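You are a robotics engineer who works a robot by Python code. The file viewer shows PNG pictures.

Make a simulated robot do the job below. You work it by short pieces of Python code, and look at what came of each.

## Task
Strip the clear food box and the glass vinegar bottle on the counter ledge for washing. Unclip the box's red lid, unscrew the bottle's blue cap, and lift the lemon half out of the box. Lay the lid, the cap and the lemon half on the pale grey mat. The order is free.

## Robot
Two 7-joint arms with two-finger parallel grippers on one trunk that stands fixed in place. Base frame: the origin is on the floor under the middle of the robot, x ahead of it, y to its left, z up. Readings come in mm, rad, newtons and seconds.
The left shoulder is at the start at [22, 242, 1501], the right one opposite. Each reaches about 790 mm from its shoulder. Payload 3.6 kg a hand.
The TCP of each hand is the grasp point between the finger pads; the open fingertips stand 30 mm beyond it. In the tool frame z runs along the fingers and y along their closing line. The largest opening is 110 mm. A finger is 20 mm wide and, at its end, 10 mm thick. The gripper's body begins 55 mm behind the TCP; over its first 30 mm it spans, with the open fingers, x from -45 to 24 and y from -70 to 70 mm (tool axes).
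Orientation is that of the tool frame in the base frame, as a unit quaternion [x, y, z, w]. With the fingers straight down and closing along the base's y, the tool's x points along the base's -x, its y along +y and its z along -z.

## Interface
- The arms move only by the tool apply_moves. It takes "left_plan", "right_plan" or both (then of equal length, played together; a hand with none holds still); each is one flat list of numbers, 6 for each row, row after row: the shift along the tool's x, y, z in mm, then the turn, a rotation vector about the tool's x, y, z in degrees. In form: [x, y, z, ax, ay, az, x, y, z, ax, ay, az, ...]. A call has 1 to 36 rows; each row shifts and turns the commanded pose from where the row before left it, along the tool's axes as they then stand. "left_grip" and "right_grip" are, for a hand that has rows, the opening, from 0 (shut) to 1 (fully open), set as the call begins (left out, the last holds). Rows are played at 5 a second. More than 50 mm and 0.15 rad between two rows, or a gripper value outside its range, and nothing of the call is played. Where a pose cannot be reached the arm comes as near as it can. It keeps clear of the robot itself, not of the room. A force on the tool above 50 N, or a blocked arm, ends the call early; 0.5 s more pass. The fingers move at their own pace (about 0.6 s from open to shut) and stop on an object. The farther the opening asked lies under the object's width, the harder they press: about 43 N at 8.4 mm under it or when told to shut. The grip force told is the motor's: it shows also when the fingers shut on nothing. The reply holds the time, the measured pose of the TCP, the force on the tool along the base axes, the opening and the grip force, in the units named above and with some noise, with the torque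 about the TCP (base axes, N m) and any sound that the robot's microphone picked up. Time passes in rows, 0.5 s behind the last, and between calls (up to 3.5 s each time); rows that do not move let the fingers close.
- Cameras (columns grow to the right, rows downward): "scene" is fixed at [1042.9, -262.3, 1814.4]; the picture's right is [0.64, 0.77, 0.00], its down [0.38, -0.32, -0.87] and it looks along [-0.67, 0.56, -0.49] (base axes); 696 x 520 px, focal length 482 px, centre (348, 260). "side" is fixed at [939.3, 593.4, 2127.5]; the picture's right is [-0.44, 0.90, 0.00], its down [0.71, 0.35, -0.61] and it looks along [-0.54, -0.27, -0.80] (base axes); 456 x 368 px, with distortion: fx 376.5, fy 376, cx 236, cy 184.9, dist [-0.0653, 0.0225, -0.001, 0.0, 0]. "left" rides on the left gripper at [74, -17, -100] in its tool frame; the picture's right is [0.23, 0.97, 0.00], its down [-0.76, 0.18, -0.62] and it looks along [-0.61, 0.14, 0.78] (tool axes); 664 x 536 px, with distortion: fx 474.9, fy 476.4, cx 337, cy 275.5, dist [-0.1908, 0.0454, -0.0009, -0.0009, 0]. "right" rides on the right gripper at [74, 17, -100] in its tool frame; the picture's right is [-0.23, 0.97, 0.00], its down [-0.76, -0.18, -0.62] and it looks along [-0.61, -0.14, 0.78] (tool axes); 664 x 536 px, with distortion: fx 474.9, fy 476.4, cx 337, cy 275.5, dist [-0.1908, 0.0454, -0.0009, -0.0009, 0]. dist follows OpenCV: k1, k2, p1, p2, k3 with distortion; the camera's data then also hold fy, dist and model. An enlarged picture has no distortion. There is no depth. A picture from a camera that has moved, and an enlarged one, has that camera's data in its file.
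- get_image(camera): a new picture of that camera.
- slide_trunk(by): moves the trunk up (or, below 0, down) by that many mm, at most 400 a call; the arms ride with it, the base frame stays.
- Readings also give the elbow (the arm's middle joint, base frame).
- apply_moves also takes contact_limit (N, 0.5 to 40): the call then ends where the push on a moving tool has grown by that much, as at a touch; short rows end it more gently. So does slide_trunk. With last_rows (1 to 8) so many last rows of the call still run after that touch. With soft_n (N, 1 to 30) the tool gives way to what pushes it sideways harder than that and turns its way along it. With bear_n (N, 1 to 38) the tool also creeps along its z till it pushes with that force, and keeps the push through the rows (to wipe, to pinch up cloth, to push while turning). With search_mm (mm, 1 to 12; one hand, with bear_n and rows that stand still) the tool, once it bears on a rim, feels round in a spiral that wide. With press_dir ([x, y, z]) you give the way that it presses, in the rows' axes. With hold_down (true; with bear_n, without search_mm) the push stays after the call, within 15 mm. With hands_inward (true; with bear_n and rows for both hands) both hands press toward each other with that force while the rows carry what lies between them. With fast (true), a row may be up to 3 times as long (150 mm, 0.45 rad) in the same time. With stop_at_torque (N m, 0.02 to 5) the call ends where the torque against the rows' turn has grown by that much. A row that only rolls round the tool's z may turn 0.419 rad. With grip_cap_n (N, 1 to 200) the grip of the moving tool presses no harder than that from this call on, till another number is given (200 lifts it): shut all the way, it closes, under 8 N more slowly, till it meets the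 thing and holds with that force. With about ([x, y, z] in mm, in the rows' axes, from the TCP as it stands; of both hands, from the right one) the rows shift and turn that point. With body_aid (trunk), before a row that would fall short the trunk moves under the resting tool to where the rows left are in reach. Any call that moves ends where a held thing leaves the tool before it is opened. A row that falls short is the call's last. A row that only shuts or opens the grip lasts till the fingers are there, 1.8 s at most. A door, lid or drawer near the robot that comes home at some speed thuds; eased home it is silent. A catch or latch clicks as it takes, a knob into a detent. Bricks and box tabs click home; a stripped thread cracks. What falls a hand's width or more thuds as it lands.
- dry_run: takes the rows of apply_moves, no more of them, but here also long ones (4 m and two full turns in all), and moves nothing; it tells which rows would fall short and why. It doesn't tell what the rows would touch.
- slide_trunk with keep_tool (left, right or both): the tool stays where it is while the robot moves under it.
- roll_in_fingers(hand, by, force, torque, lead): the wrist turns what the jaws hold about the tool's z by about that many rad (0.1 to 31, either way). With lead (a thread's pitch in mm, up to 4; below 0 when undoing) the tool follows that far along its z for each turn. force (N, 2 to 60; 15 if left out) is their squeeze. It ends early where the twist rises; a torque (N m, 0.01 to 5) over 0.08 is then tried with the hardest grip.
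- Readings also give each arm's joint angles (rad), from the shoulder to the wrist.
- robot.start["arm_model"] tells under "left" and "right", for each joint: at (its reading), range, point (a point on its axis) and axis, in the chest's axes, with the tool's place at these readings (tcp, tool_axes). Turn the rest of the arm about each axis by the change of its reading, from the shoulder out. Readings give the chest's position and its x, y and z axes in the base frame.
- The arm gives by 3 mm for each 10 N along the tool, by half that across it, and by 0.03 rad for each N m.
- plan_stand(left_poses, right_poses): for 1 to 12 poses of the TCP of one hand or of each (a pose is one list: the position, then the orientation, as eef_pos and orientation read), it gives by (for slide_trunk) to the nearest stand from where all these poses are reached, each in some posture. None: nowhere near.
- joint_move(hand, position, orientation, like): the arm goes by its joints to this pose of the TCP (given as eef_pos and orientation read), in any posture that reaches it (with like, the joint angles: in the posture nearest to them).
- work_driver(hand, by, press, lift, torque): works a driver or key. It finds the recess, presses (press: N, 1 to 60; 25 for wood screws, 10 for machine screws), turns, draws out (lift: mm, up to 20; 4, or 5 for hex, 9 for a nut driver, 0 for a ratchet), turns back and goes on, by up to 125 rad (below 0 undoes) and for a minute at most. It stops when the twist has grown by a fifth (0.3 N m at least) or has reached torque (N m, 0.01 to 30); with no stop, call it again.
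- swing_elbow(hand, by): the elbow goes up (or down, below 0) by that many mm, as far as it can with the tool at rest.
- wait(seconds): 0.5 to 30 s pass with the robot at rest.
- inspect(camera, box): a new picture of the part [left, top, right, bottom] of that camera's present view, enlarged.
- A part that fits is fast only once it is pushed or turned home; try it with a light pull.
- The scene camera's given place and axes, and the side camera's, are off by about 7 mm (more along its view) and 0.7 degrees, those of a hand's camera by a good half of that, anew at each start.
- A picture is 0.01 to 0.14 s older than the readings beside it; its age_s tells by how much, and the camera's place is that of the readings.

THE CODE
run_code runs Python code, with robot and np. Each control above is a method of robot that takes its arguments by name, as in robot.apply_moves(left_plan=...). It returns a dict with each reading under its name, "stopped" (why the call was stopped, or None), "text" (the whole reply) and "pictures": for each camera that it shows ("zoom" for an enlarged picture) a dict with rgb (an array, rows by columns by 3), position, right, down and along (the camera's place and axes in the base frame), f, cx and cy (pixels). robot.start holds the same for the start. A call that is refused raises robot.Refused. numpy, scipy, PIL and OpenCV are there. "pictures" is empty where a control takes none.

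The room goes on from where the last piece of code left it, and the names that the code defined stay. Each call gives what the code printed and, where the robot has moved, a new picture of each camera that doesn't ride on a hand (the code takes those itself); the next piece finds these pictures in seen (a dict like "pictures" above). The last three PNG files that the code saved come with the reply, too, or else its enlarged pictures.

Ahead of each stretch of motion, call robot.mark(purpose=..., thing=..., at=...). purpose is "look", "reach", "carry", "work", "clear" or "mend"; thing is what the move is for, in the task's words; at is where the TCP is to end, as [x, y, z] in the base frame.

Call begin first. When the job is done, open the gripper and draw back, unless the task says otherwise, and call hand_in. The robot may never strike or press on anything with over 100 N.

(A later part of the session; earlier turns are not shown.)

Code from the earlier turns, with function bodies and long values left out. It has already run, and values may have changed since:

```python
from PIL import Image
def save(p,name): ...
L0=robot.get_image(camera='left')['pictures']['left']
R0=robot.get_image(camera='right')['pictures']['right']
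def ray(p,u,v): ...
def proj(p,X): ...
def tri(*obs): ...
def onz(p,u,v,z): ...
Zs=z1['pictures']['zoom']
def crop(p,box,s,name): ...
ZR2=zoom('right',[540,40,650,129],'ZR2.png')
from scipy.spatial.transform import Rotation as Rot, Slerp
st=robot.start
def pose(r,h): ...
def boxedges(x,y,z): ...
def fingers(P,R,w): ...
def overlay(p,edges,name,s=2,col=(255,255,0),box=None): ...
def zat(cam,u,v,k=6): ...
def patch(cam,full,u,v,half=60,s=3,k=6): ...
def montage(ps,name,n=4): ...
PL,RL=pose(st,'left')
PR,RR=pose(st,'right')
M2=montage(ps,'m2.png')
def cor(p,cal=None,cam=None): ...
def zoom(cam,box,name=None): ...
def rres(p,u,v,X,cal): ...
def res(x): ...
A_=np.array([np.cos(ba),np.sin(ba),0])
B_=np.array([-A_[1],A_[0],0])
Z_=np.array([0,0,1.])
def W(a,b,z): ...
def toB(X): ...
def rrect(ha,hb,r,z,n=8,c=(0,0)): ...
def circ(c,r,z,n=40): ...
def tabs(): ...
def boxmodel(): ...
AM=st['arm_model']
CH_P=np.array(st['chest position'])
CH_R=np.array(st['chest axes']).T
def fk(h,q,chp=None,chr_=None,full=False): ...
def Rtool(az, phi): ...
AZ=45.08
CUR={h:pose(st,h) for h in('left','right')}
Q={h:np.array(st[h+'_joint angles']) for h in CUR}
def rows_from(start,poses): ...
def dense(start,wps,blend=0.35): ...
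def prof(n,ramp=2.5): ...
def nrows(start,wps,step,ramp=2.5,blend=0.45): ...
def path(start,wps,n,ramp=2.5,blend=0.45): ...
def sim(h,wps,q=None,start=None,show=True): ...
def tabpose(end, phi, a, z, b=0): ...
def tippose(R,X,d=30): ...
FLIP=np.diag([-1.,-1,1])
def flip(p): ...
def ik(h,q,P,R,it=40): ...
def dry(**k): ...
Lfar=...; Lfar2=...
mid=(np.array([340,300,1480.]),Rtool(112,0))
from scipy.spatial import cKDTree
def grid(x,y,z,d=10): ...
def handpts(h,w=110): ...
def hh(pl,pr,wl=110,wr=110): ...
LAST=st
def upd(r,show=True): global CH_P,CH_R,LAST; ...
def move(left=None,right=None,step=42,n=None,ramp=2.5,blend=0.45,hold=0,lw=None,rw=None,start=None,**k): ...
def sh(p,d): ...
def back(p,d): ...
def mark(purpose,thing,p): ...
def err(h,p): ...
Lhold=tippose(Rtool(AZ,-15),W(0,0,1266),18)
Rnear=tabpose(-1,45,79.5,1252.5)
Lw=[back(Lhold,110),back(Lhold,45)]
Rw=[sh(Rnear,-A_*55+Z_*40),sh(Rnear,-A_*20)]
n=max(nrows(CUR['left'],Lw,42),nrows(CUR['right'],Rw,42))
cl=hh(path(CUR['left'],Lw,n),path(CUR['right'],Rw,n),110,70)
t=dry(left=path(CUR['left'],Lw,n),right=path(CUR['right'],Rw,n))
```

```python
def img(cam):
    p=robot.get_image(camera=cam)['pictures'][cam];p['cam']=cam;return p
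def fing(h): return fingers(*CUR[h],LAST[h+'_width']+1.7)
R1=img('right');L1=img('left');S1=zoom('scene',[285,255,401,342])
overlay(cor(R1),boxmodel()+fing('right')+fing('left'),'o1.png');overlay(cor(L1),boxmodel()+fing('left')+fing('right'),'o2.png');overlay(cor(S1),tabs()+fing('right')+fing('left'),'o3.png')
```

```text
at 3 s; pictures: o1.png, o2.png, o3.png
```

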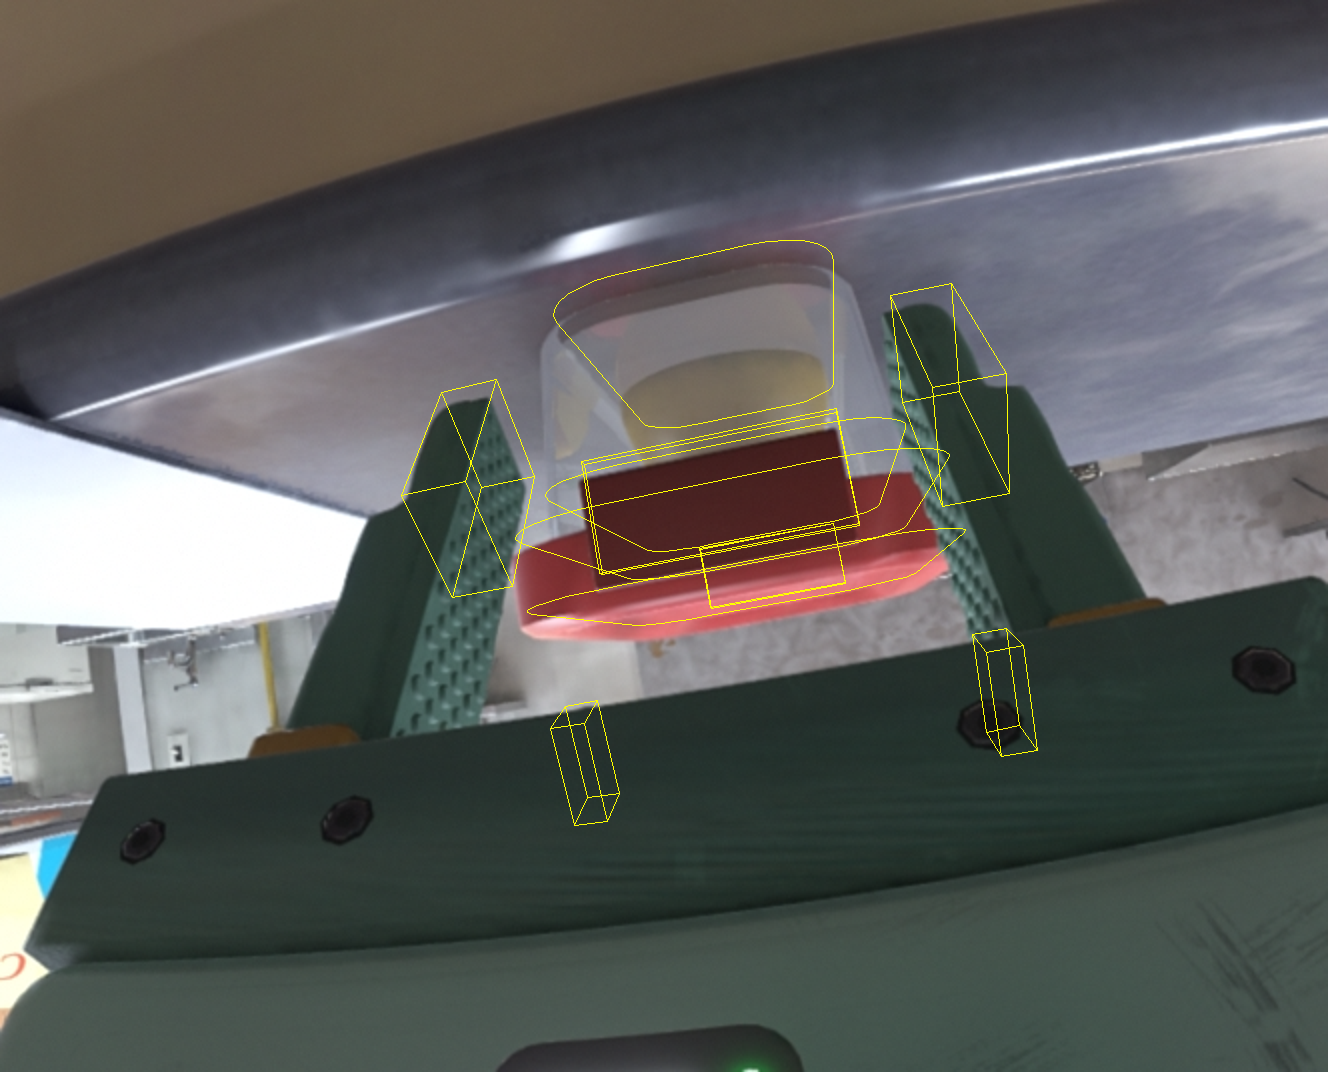

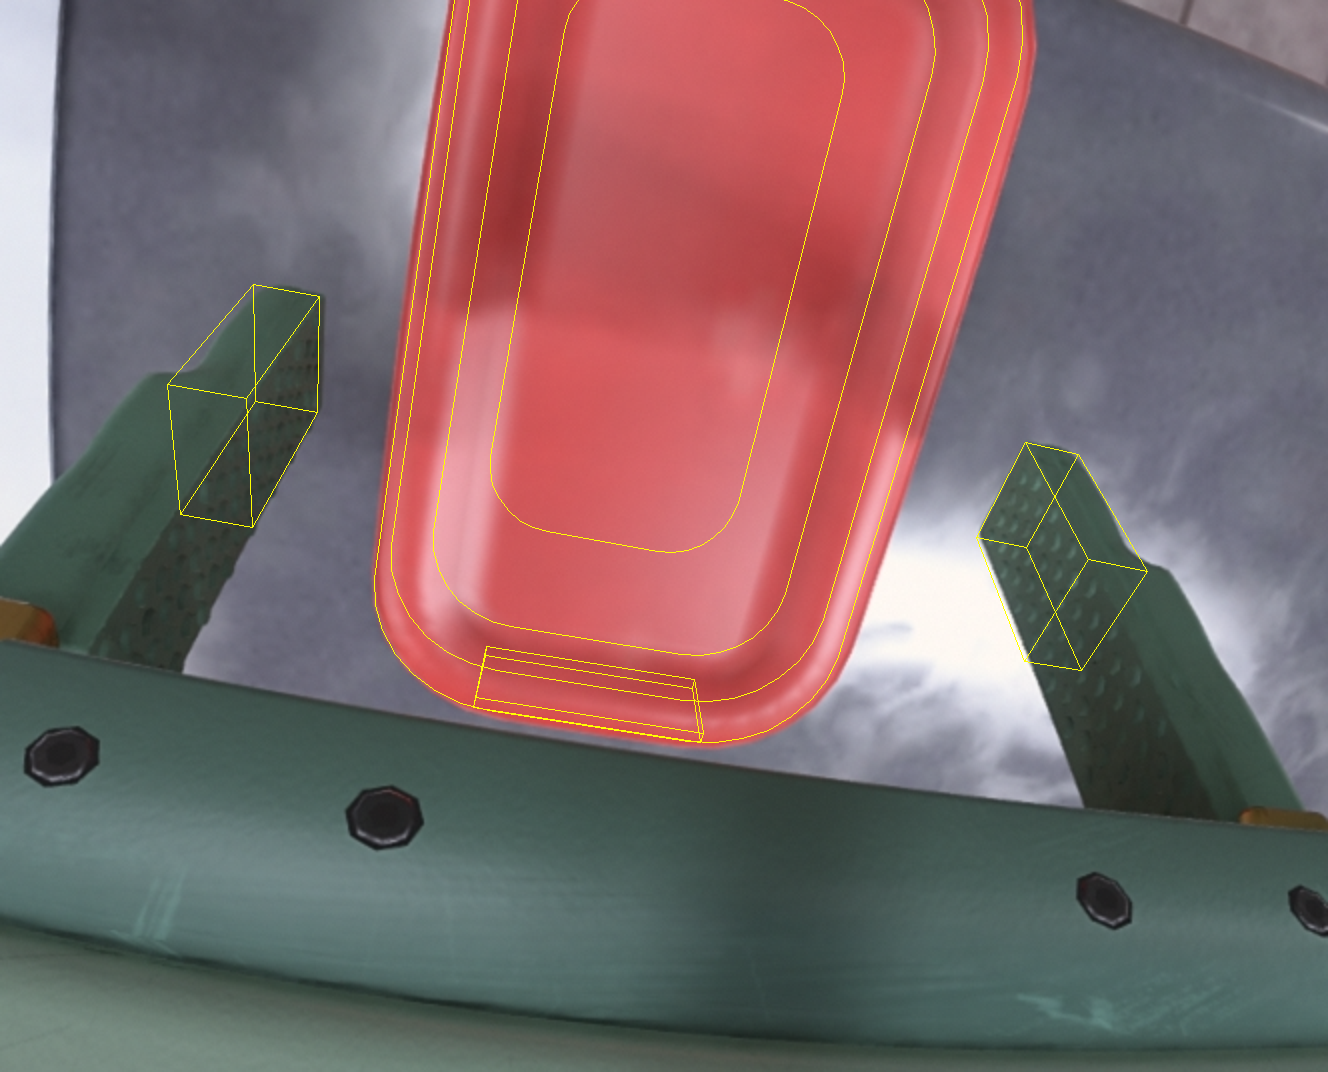

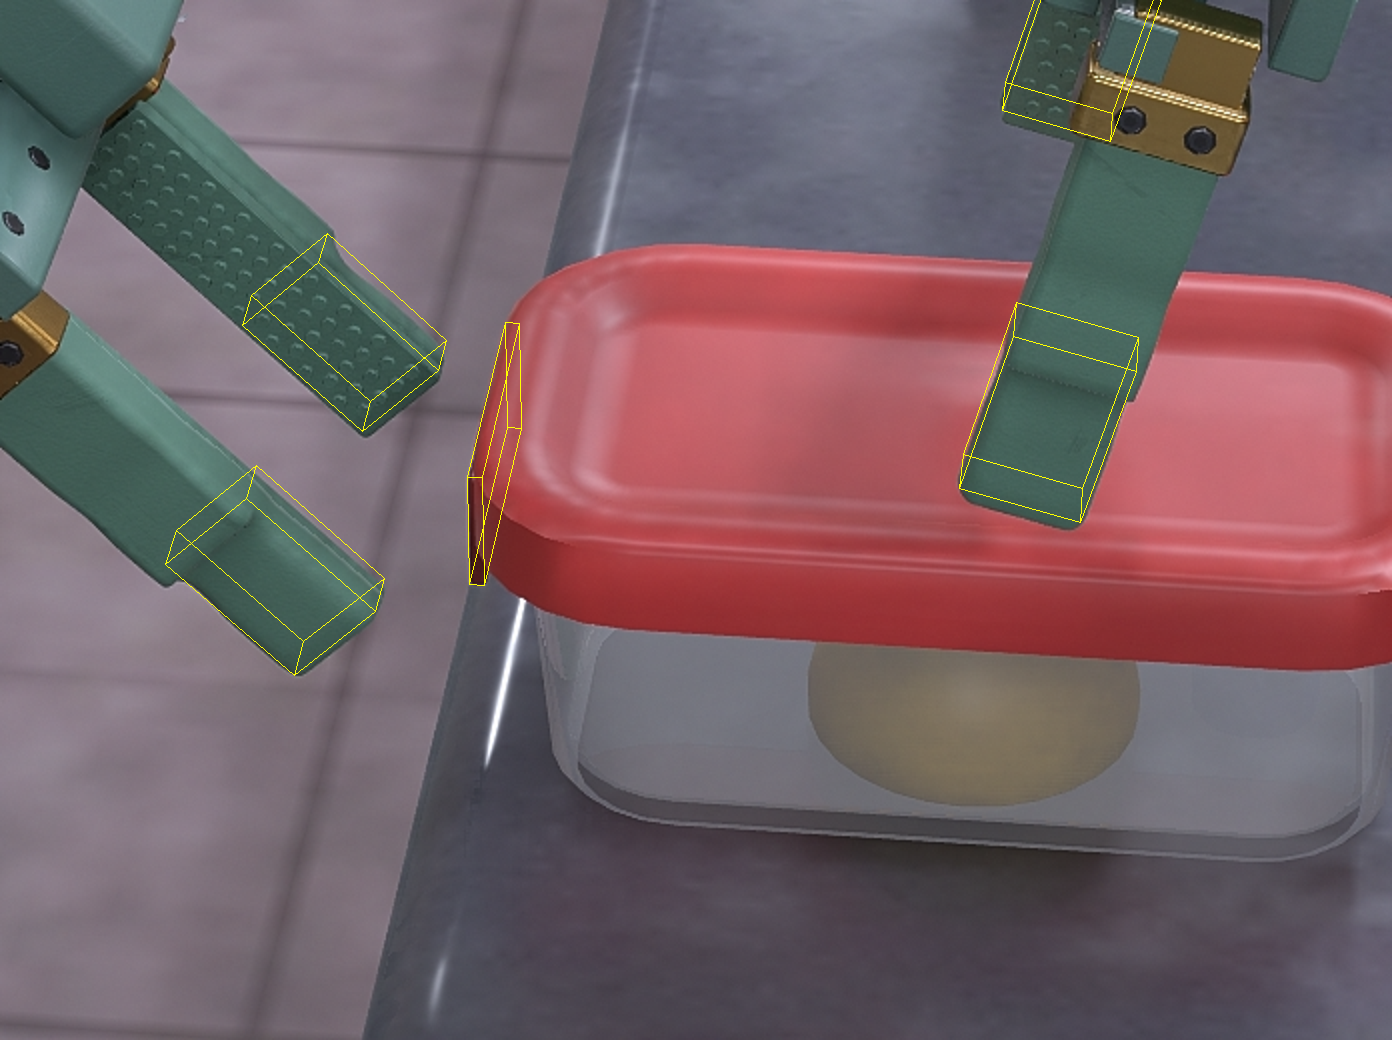

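```python
g=robot.get_image(camera='right');print(g.keys(),g['text'])
for p,(P,R) in[(R0,(PR,RR)),(ZR2,(PR,RR)),(M2[10],(PR,RR)),(R1,CUR['right']),(g['pictures']['right'],CUR['right']),(L0,(PL,RL)),(L1,CUR['left'])]:
    print(R.T@(p['position']-P),(R.T@p['along']*100),(R.T@p['right']*100))
R1z=zoom('right',[200,110,500,352])
overlay(cor(R1z),boxmodel()+fing('right'),'o1.png');overlay(cor(R0),boxmodel()+fingers(PR,RR,111.7),'o2.png')
```

```text
dict_keys(['stopped', 'text', 'taken', 'pictures']) taken
[  75.24   18.25 -100.75] [-60.64 -14.05  78.26] [-22.58  97.42  -0.01]
[  75.24   18.25 -100.75] [-60.64 -14.05  78.26] [-22.58  97.42  -0.01]
[  75.24   18.25 -100.75] [-60.64 -14.05  78.26] [-22.58  97.42  -0.01]
[  73.56   16.81 -102.29] [-60.69 -14.19  78.2 ] [-22.72  97.38   0.05]
[  73.56   16.81 -102.29] [-60.69 -14.19  78.2 ] [-22.72  97.38   0.05]
[ 74.4  -17.6  -99.93] [-60.69  14.22  78.2 ] [22.78 97.37 -0.02]
[ 74.37 -16.68 -98.9 ] [-60.65  14.05  78.26] [22.57 97.42  0.01]
at 3 s; pictures: o1.png, o2.png
```

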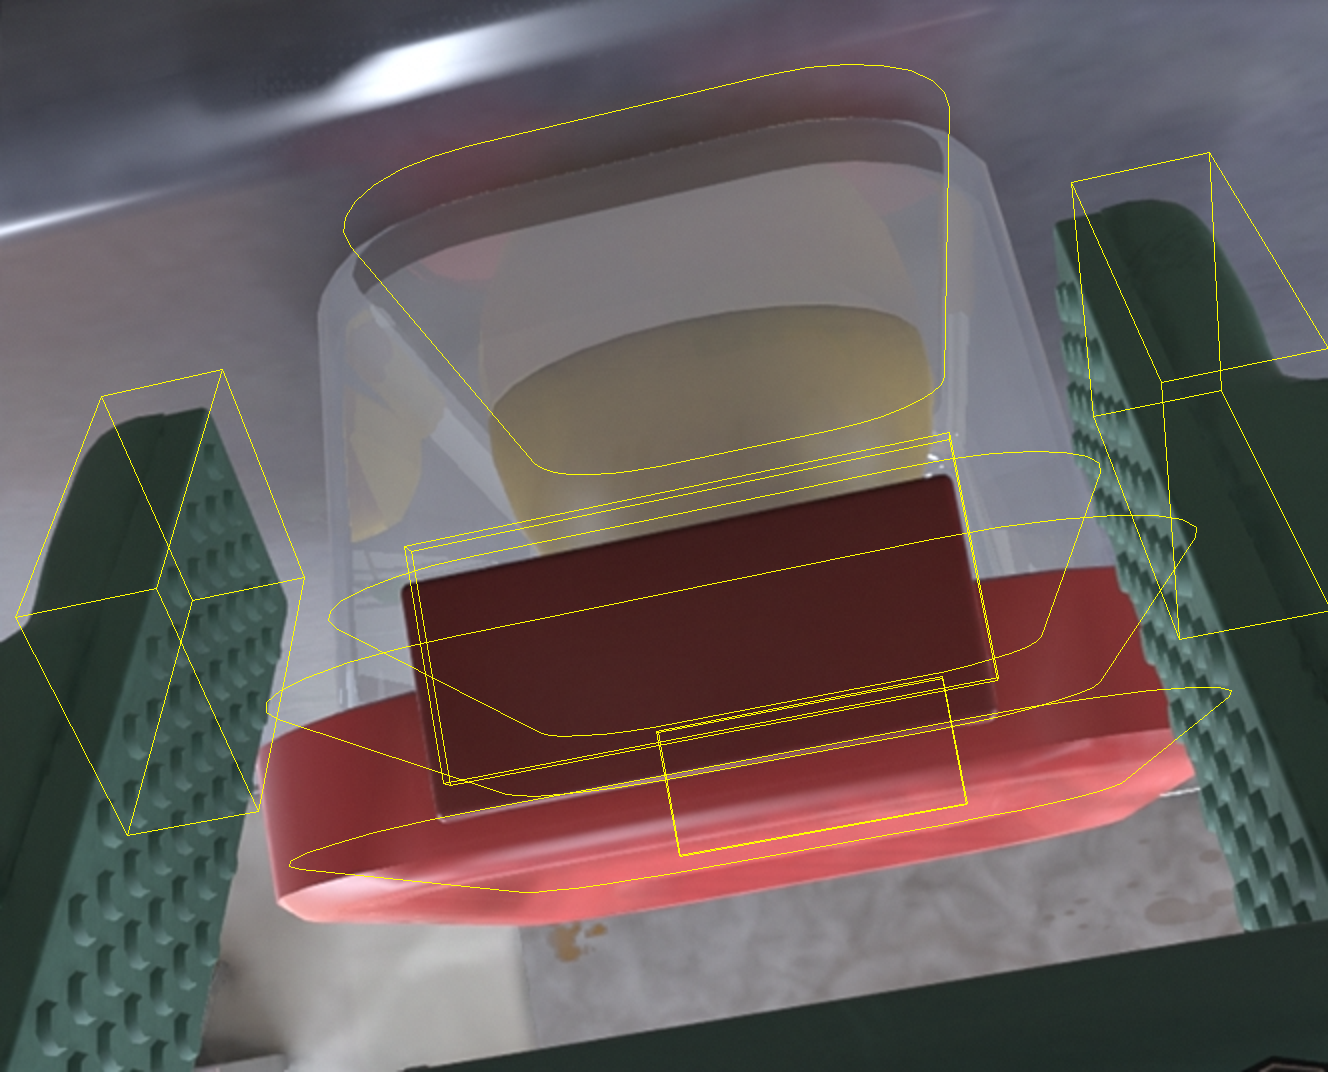

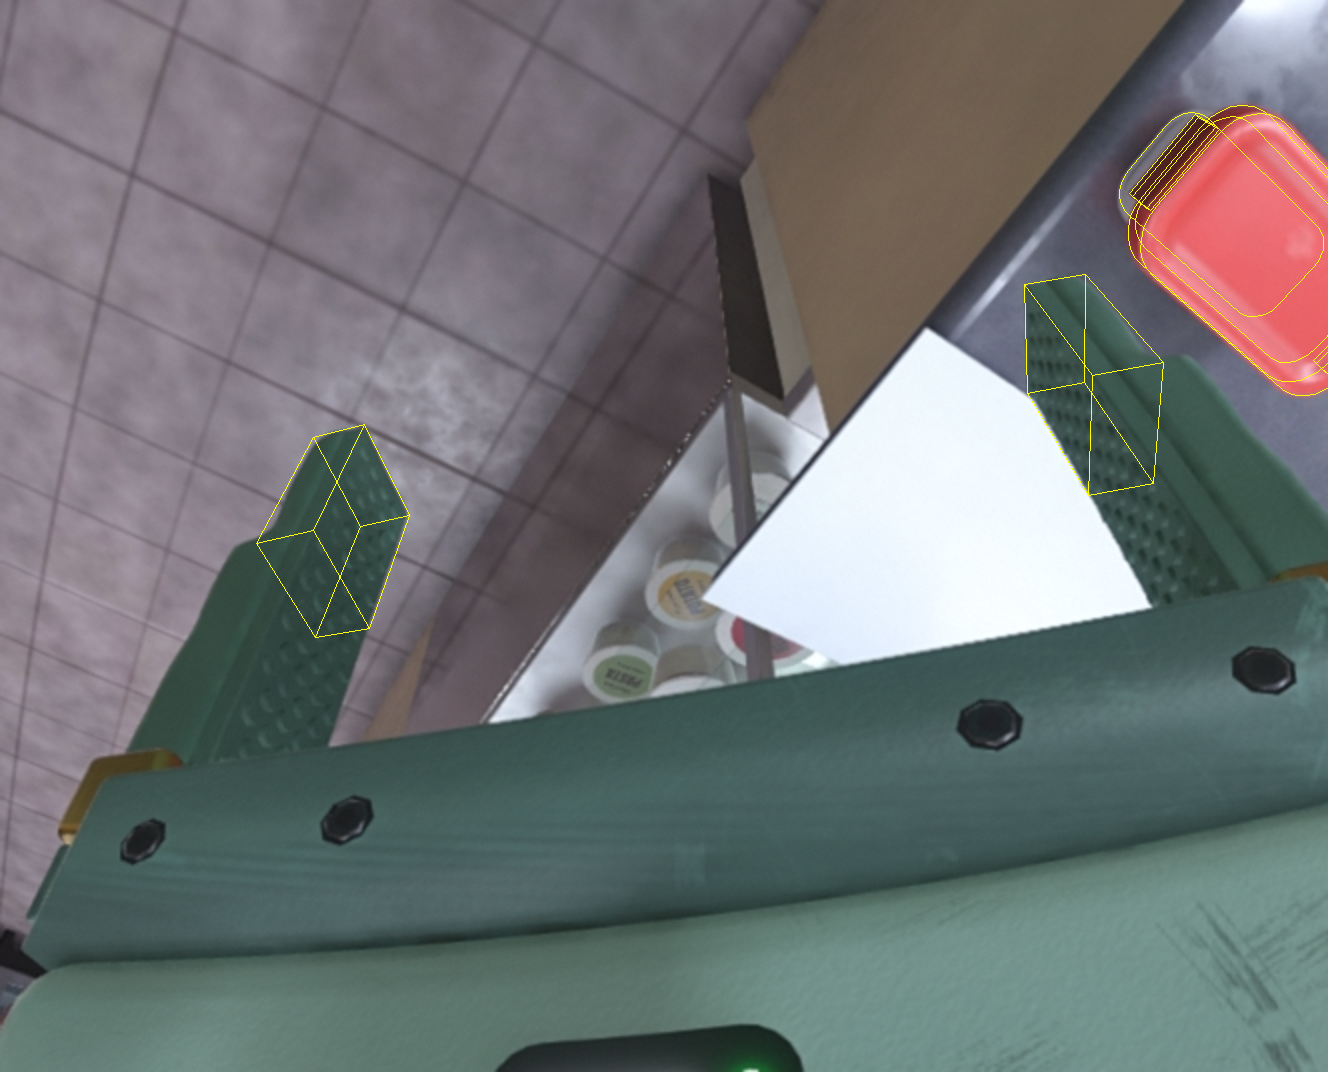

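```python
CT={}
for h,p,(P,R) in[('left',L0,(PL,RL)),('right',R0,(PR,RR))]:
    q=cor(p);CT[h]=(R.T@(q['position']-P),R.T@np.array([q['right'],q['down'],q['along']]).T)
def hc(p,pose_=None):
    h=p['cam'];P,R=pose_ or CUR[h];q=dict(p);q['position']=P+R@CT[h][0];q['right'],q['down'],q['along']=(R@CT[h][1]).T;return q
CUR['right']=sh(CUR['right'],-0.8*B_-0.8*Z_);CUR['left']=sh(CUR['left'],-1.1*Z_)
mark('reach',"the red lid's near tab",Rnear)
r=move(left=[Lhold],right=[Rnear],step=14,ramp=2)
print(err('left',Lhold),err('right',Rnear))
R1z=zoom('right',[200,110,500,352]);S1=zoom('scene',[285,255,401,342])
overlay(hc(R1z),tabs()+fing('right'),'o1.png');overlay(cor(S1),tabs()+fing('right')+fing('left'),'o3.png')
```

```text
t: 4.8
left_eef_pos: [436.4, 308.8, 1281.0]
left_orientation: [-0.381, 0.915, -0.05, -0.122]
left_force: [0.6, -0.2, 0.2]
left_wrist_torque: [0.01, -0.02, 0.0]
left_width: 109.8
left_gripper_force: 0.0
left_joint angles: [1.602, 0.976, -1.719, 1.592, -1.862, 1.803, -2.33]
left_elbow: [221.1, 481.4, 1501.3]
right_eef_pos: [355.9, 229.2, 1267.8]
right_orientation: [-0.357, 0.852, 0.146, 0.354]
right_force: [-0.3, 1.1, 0.0]
right_wrist_torque: [-0.02, -0.01, 0.01]
right_width: 63.9
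right_gripper_force: 0.0
right_joint angles: [1.609, -0.269, -1.913, 1.62, -2.719, 1.161, -1.97]
right_elbow: [313.7, -136.8, 1503.9]
left joints allow a turn about the tool's z of: [0.698, -5.76]
right joints allow a turn about the tool's z of: [5.061, -1.396]
trunk travel left (down, up): [-615.0, 148.0]
chest position: [2.3, 0.5, 1501.4]
chest axes: [[1.0, 0.0, -0.0059], [0.0, 1.0, -0.0003], [0.0059, 0.0003, 1.0]]
(array([-0.4,  0.2, -2.4]), array([-0.05,  0.15, -0.14])) (array([-1.5,  0.2,  1.2]), array([-0.05, -0.03, -0.37]))
at 5 s; pictures: scene, side, o1.png, o3.png
```

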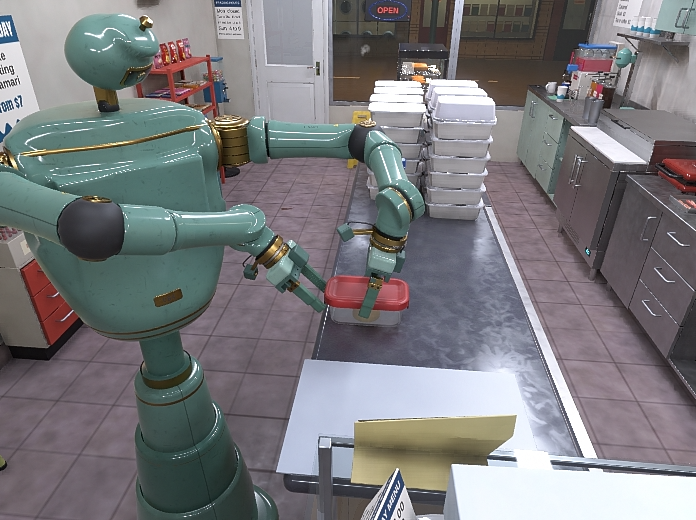

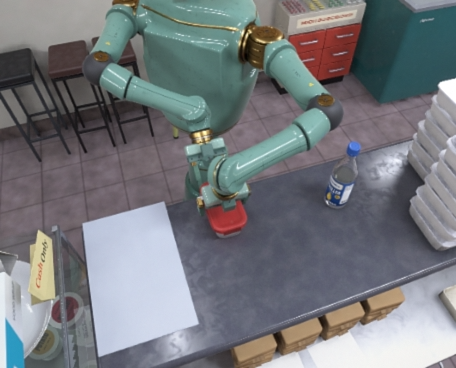

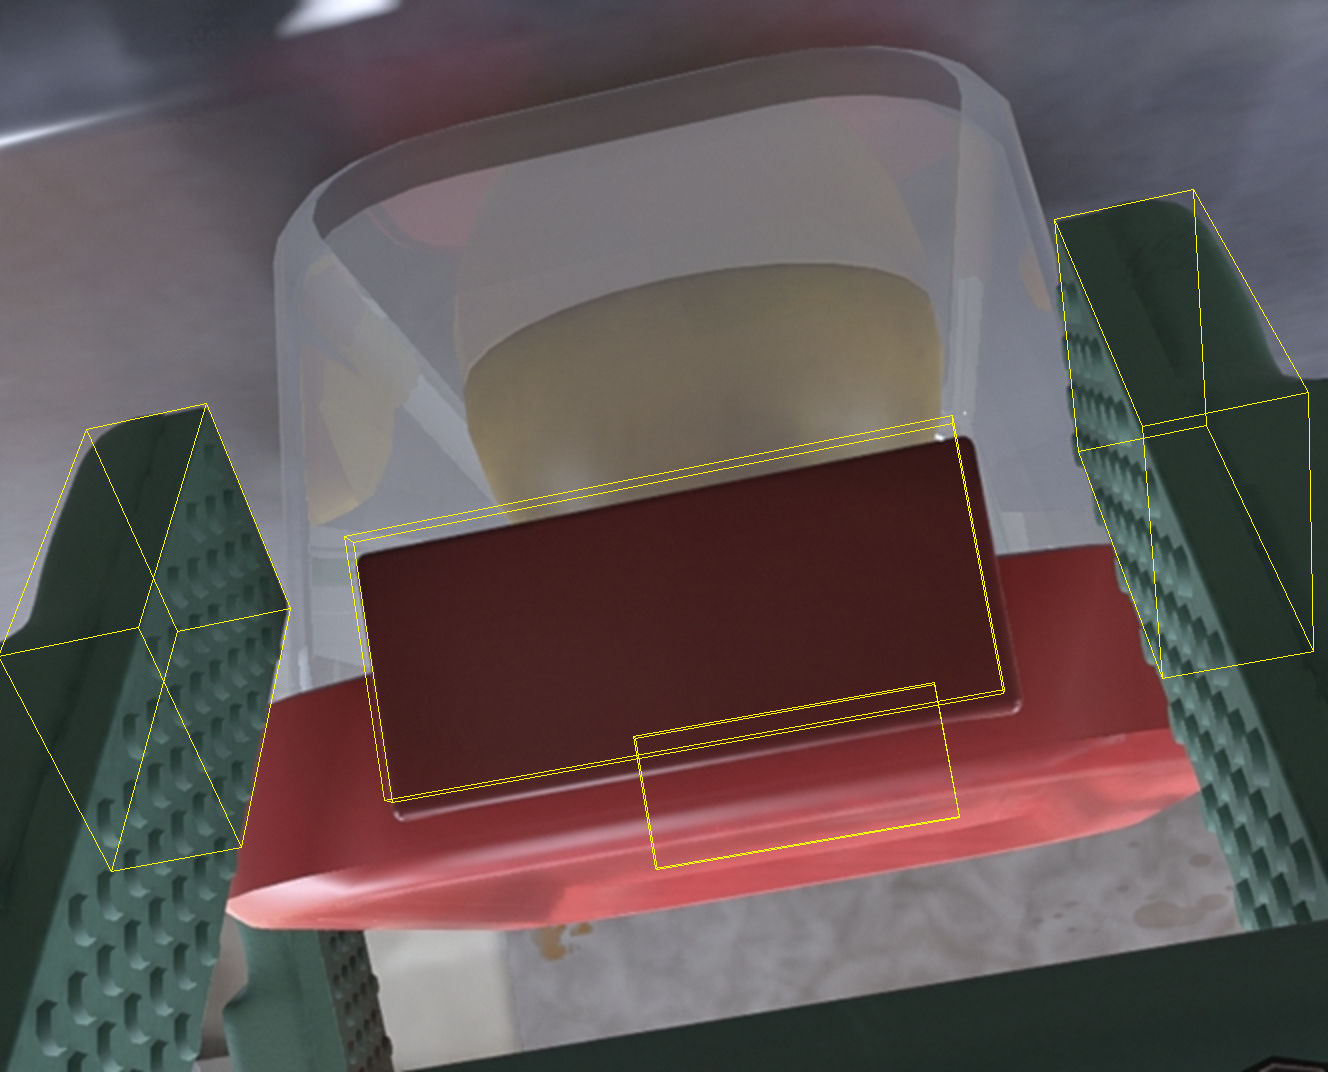

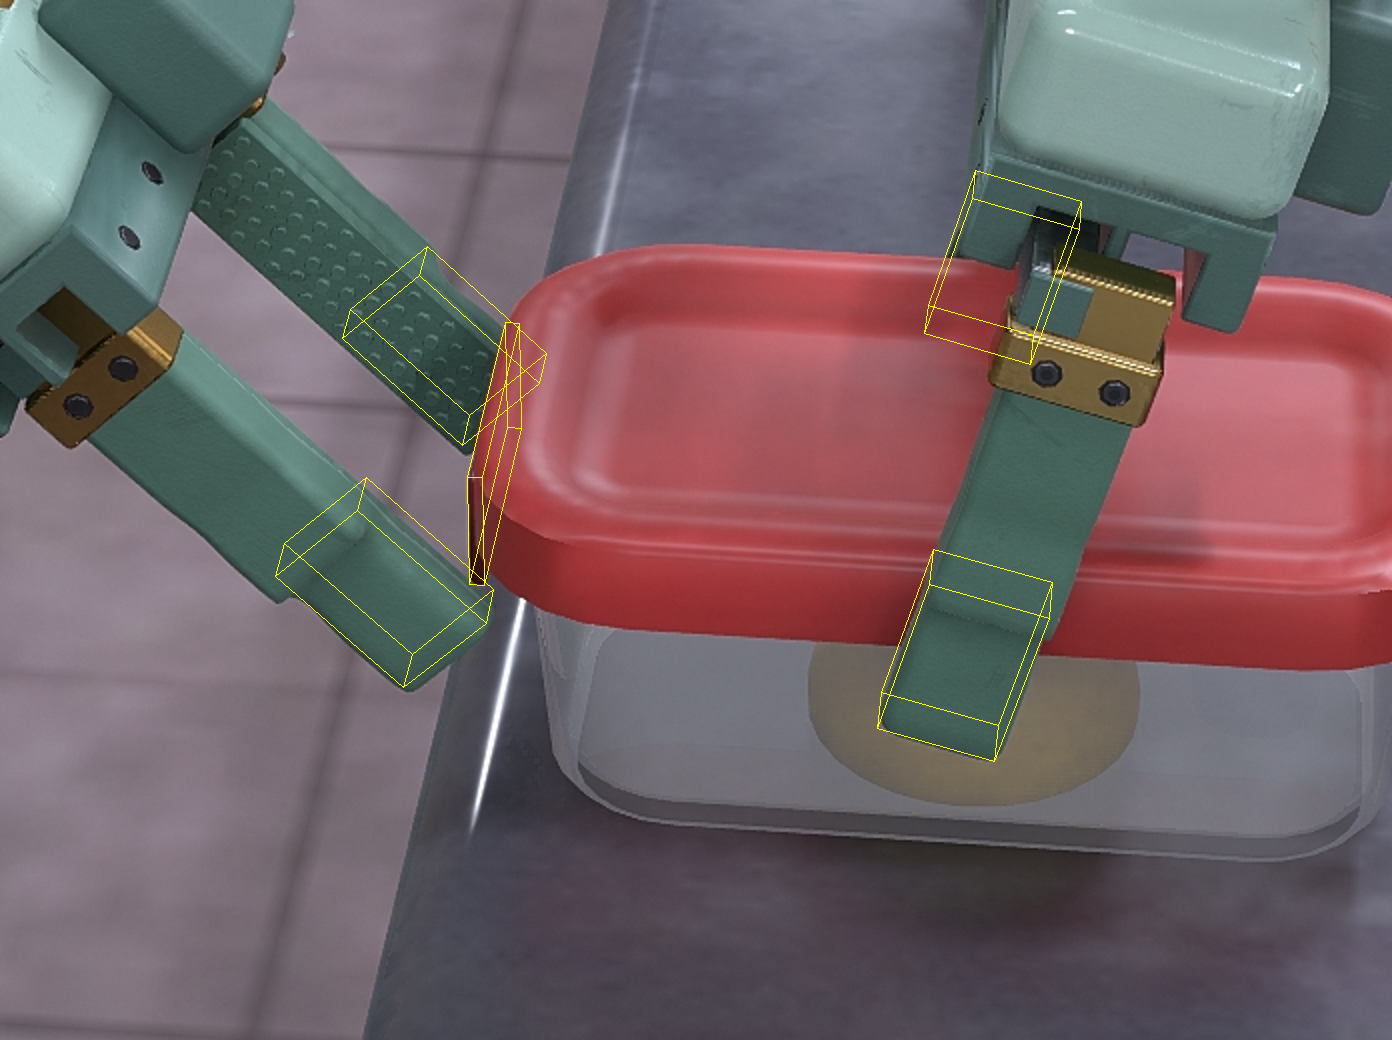

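```python
d=CUR['right'][1].T@(0.8*A_+0.3*Z_)
r=upd(robot.apply_moves(left_plan=[0.]*30,right_plan=[*map(float,d),0,0,0]+[0.]*24,left_grip=0,right_grip=0,grip_cap_n=25))
R1z=zoom('right',[200,110,500,352],'o1.png');S1=zoom('scene',[285,255,401,342])
overlay(cor(S1),tabs(),'o3.png')
```

```text
t: 6.8
left_eef_pos: [436.7, 308.9, 1281.1]
left_orientation: [-0.38, 0.915, -0.049, -0.123]
left_force: [-0.6, 1.3, 0.1]
left_mean force: [0.56, 2.09, -0.4]
left_wrist_torque: [0.02, 0.0, -0.05]
left_width: 97.3
left_gripper_force: 25.9
left_joint angles: [1.604, 0.974, -1.721, 1.588, -1.861, 1.806, -2.335]
left_elbow: [221.1, 481.4, 1501.3]
right_eef_pos: [357.6, 229.4, 1266.4]
right_orientation: [-0.355, 0.852, 0.146, 0.356]
right_force: [-1.4, -2.4, 0.4]
right_mean force: [0.13, -2.22, 0.18]
right_wrist_torque: [0.03, -0.04, -0.08]
right_width: 48.6
right_gripper_force: 24.8
right_joint angles: [1.607, -0.269, -1.915, 1.62, -2.728, 1.162, -1.963]
right_elbow: [316.4, -134.2, 1498.1]
left joints allow a turn about the tool's z of: [0.698, -5.76]
right joints allow a turn about the tool's z of: [5.236, -1.396]
trunk travel left (down, up): [-615.0, 148.0]
chest position: [2.5, 0.6, 1501.4]
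chest axes: [[1.0, 0.0, -0.006], [0.0, 1.0, -0.0003], [0.006, 0.0003, 1.0]]
at 7 s; pictures: scene, side, o1.png, o3.png
```

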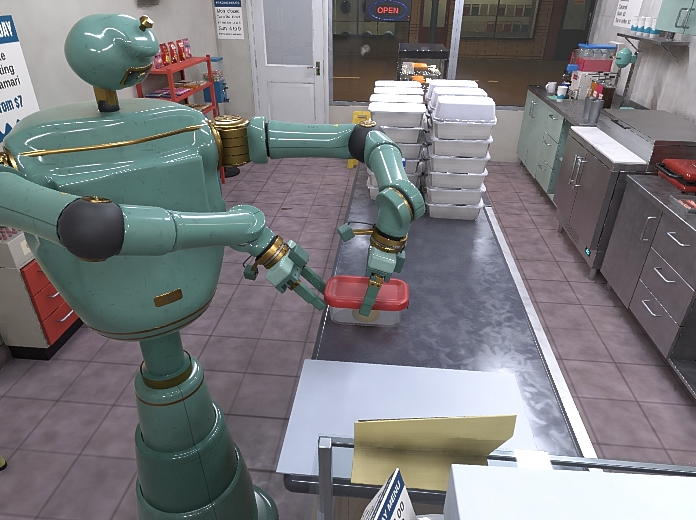

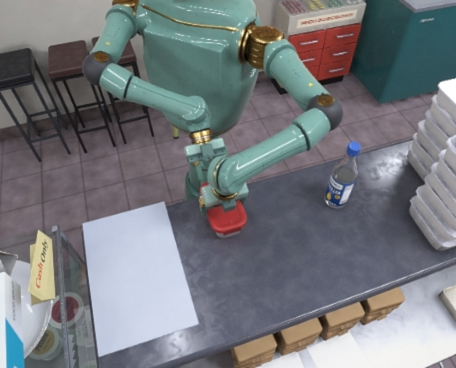

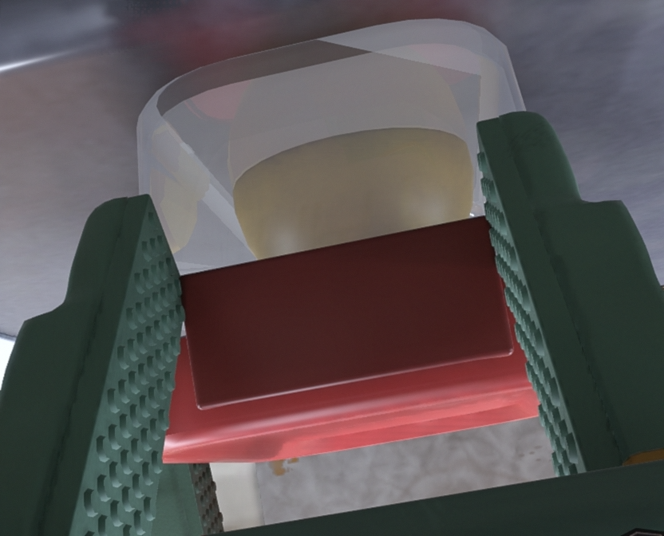

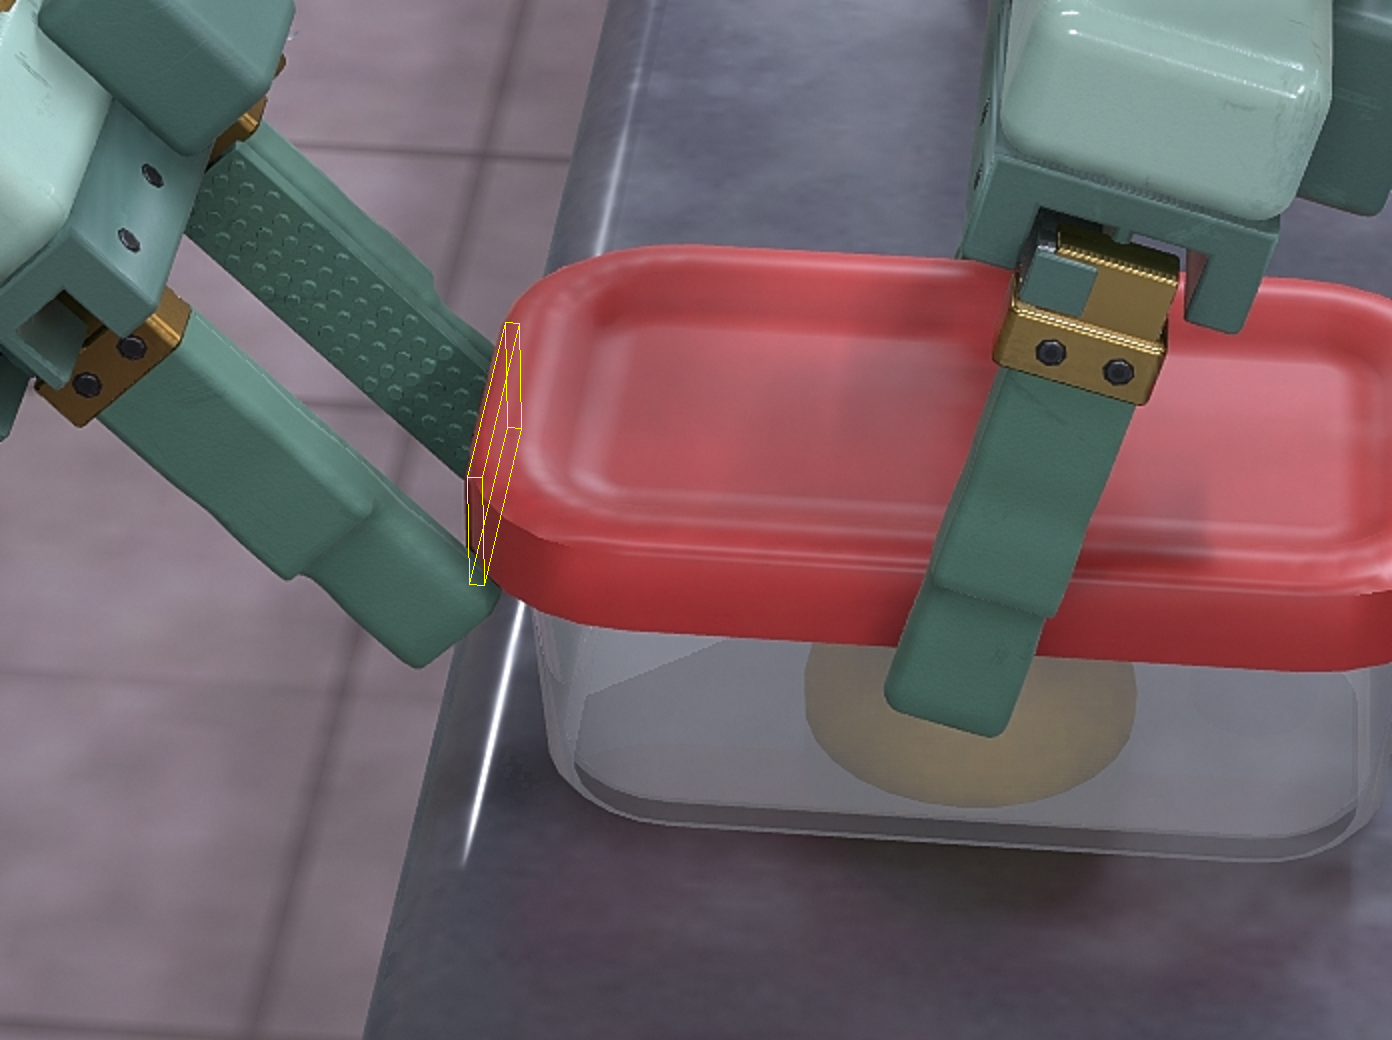

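```python
def arc(p0,end,ths,r=18.): return [sh(p0,end*A_*r*np.sin(np.radians(t))+Z_*r*(1-np.cos(np.radians(t)))) for t in ths]
R_p0=CUR['right']
w=arc(R_p0,-1,[6,14,23,32,41,50])
mark('work',"the red lid's near tab",w[-1])
r=upd(robot.apply_moves(right_plan=rows_from(R_p0,w),contact_limit=20))
R1z=zoom('right',[200,110,500,352],'o1.png');S1=zoom('scene',[285,255,401,342])
overlay(cor(S1),tabs(),'o3.png')
```

```text
t: 8.4
left_eef_pos: [433.2, 303.9, 1282.8]
left_orientation: [-0.378, 0.914, -0.052, -0.133]
left_force: [-12.9, -12.1, 5.9]
left_wrist_torque: [-0.26, 0.27, 0.05]
left_width: 97.2
left_gripper_force: 26.3
left_joint angles: [1.602, 0.972, -1.717, 1.593, -1.845, 1.813, -2.334]
left_elbow: [221.3, 483.7, 1502.4]
right_eef_pos: [352.4, 223.6, 1271.4]
right_orientation: [-0.354, 0.851, 0.146, 0.359]
right_force: [13.4, 13.6, -2.1]
right_wrist_torque: [0.14, -0.12, 0.02]
right_width: 49.0
right_gripper_force: 25.1
right_joint angles: [1.623, -0.253, -1.915, 1.665, -2.749, 1.182, -1.941]
right_elbow: [317.9, -137.0, 1505.7]
right joints allow a turn about the tool's z of: [5.061, -1.396]
trunk travel left (down, up): [-615.0, 148.0]
chest position: [2.4, 0.6, 1501.4]
chest axes: [[1.0, 0.0, -0.0059], [0.0, 1.0, -0.0003], [0.0059, 0.0003, 1.0]]
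at 8 s; pictures: scene, side, o1.png, o3.png
```

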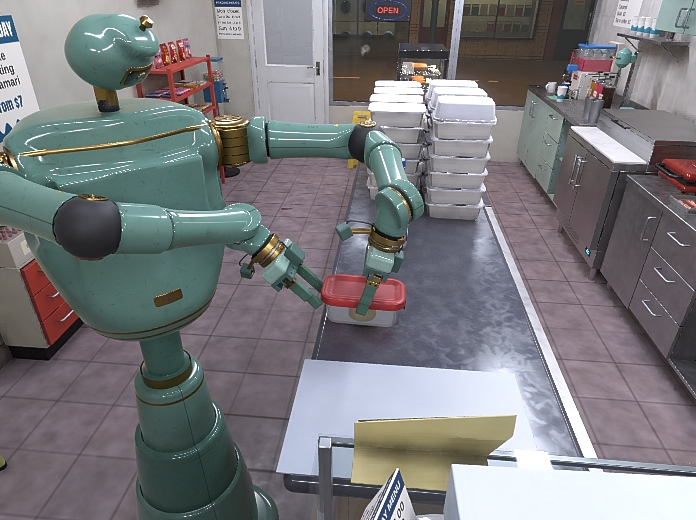

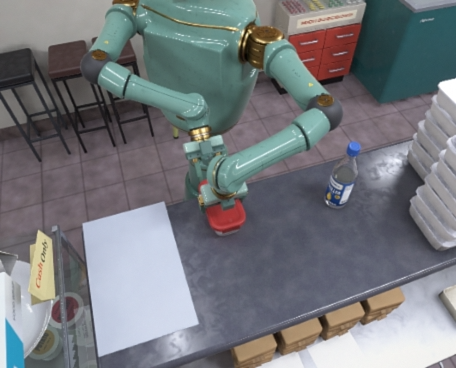

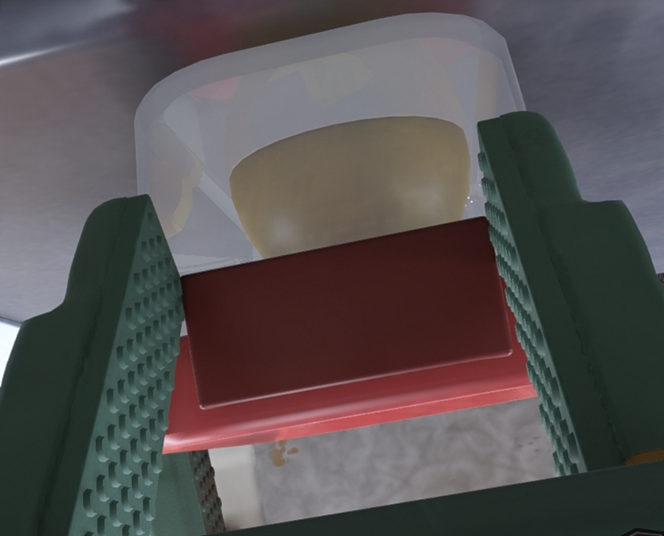

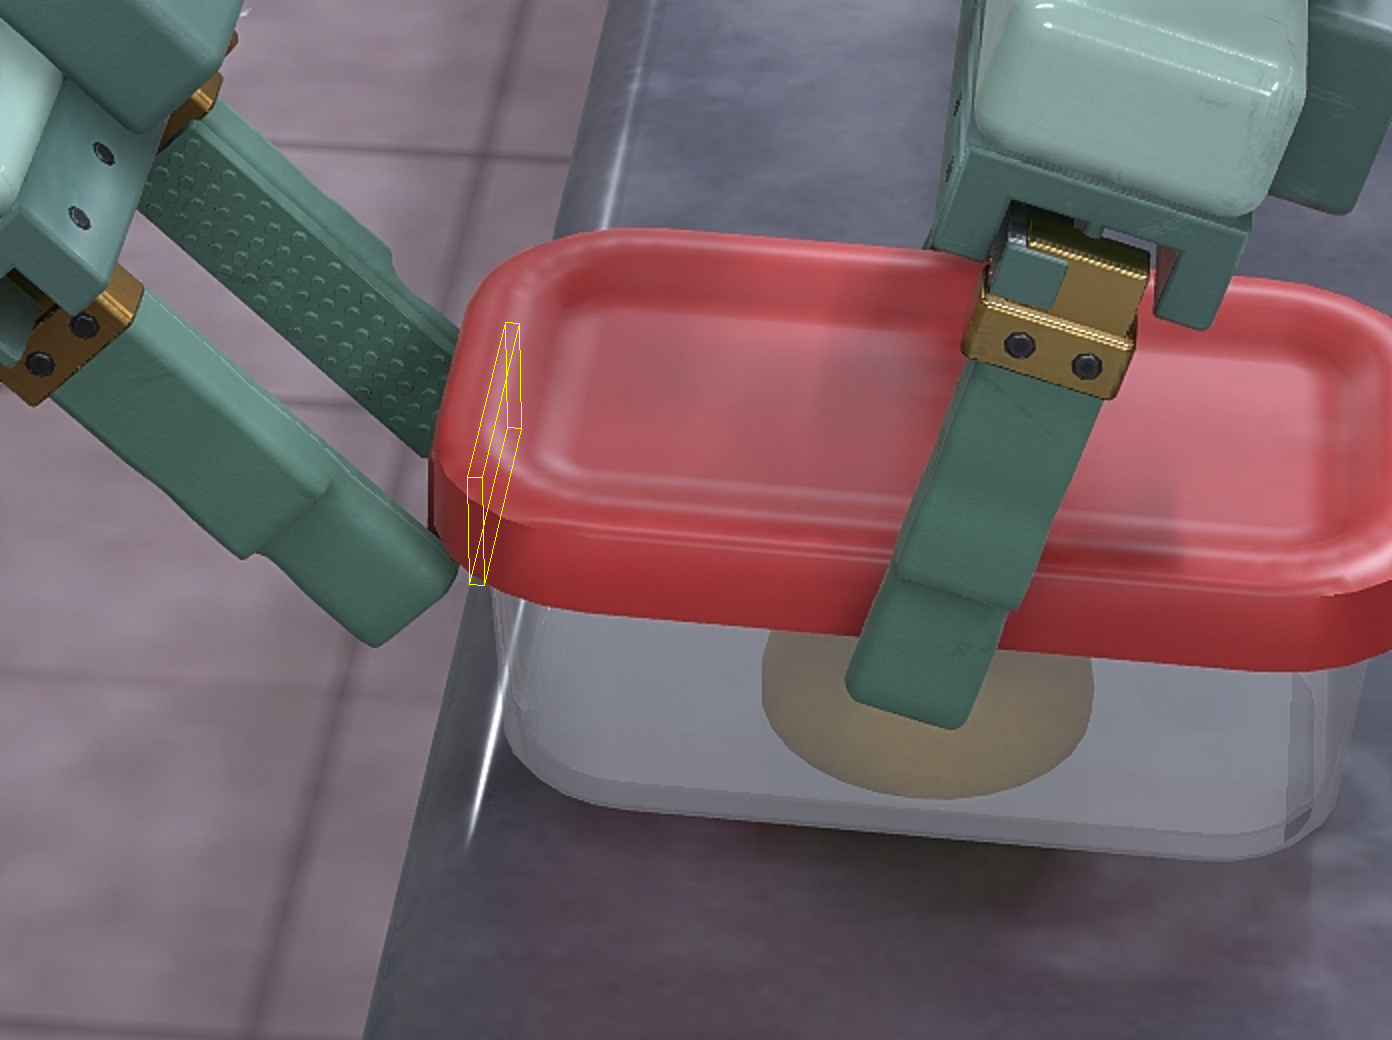

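```python
a=crop(S1,(195,200,275,300),8,'t.png');b=crop(Zs,(65,210,145,310),8,'t.png')
im=Image.new('RGB',(1280,800));im.paste(a,(0,0));im.paste(b,(640,0));im.save('t.png')
Ra=zoom('right',[255,220,365,330]);Rb=zoom('right',[385,195,495,305])
def bright(p,g=0.6): return Image.fromarray((255*(p['rgb']/255.)**g).astype(np.uint8))
im=Image.new('RGB',(1328,536));im.paste(bright(Ra),(0,0));im.paste(bright(Rb),(664,0));im.save('o1.png')
print(LAST['stopped'])
```

```text
None
at 8 s; pictures: t.png, o1.png
```

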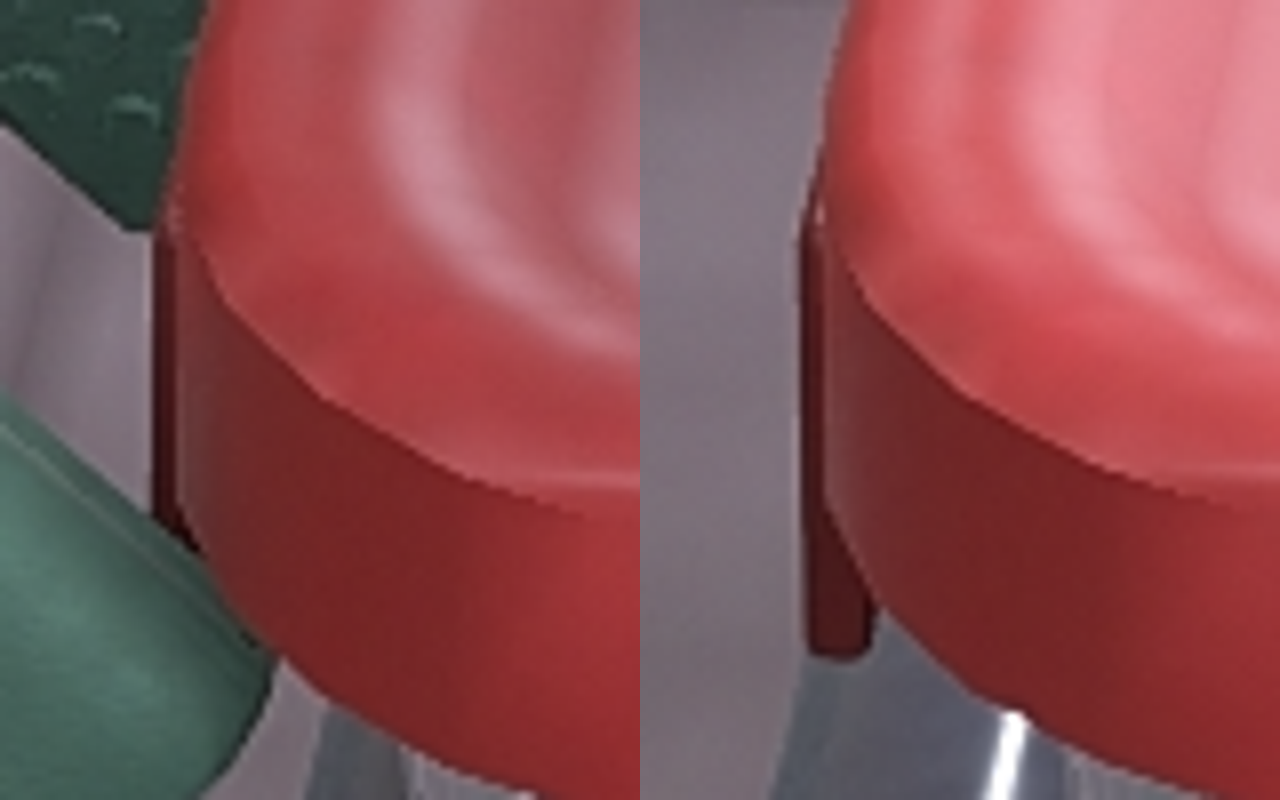

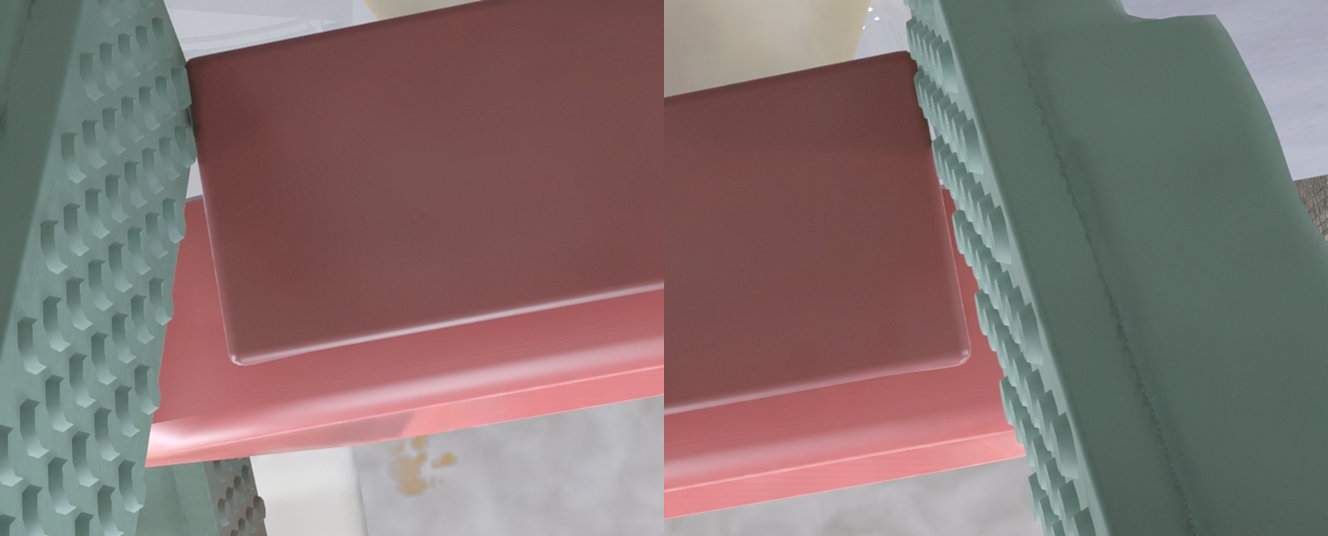

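```python
import os
print(sorted(os.listdir('.')))
```

```text
['.link', '.mark', '.new', '.shown', 'GD.png', 'GL.png', 'GR.png', 'L0.png', 'R0.png', 'ZL.png', 'ZL2.png', 'ZR.png', 'ZR2.png', 'm1.png', 'm2.png', 'now.json', 'o1.png', 'o2.png', 'o3.png', 'pics', 'printed.txt', 't.png', 'z4.png']
at 8 s; pictures: none, as the robot has not moved
```

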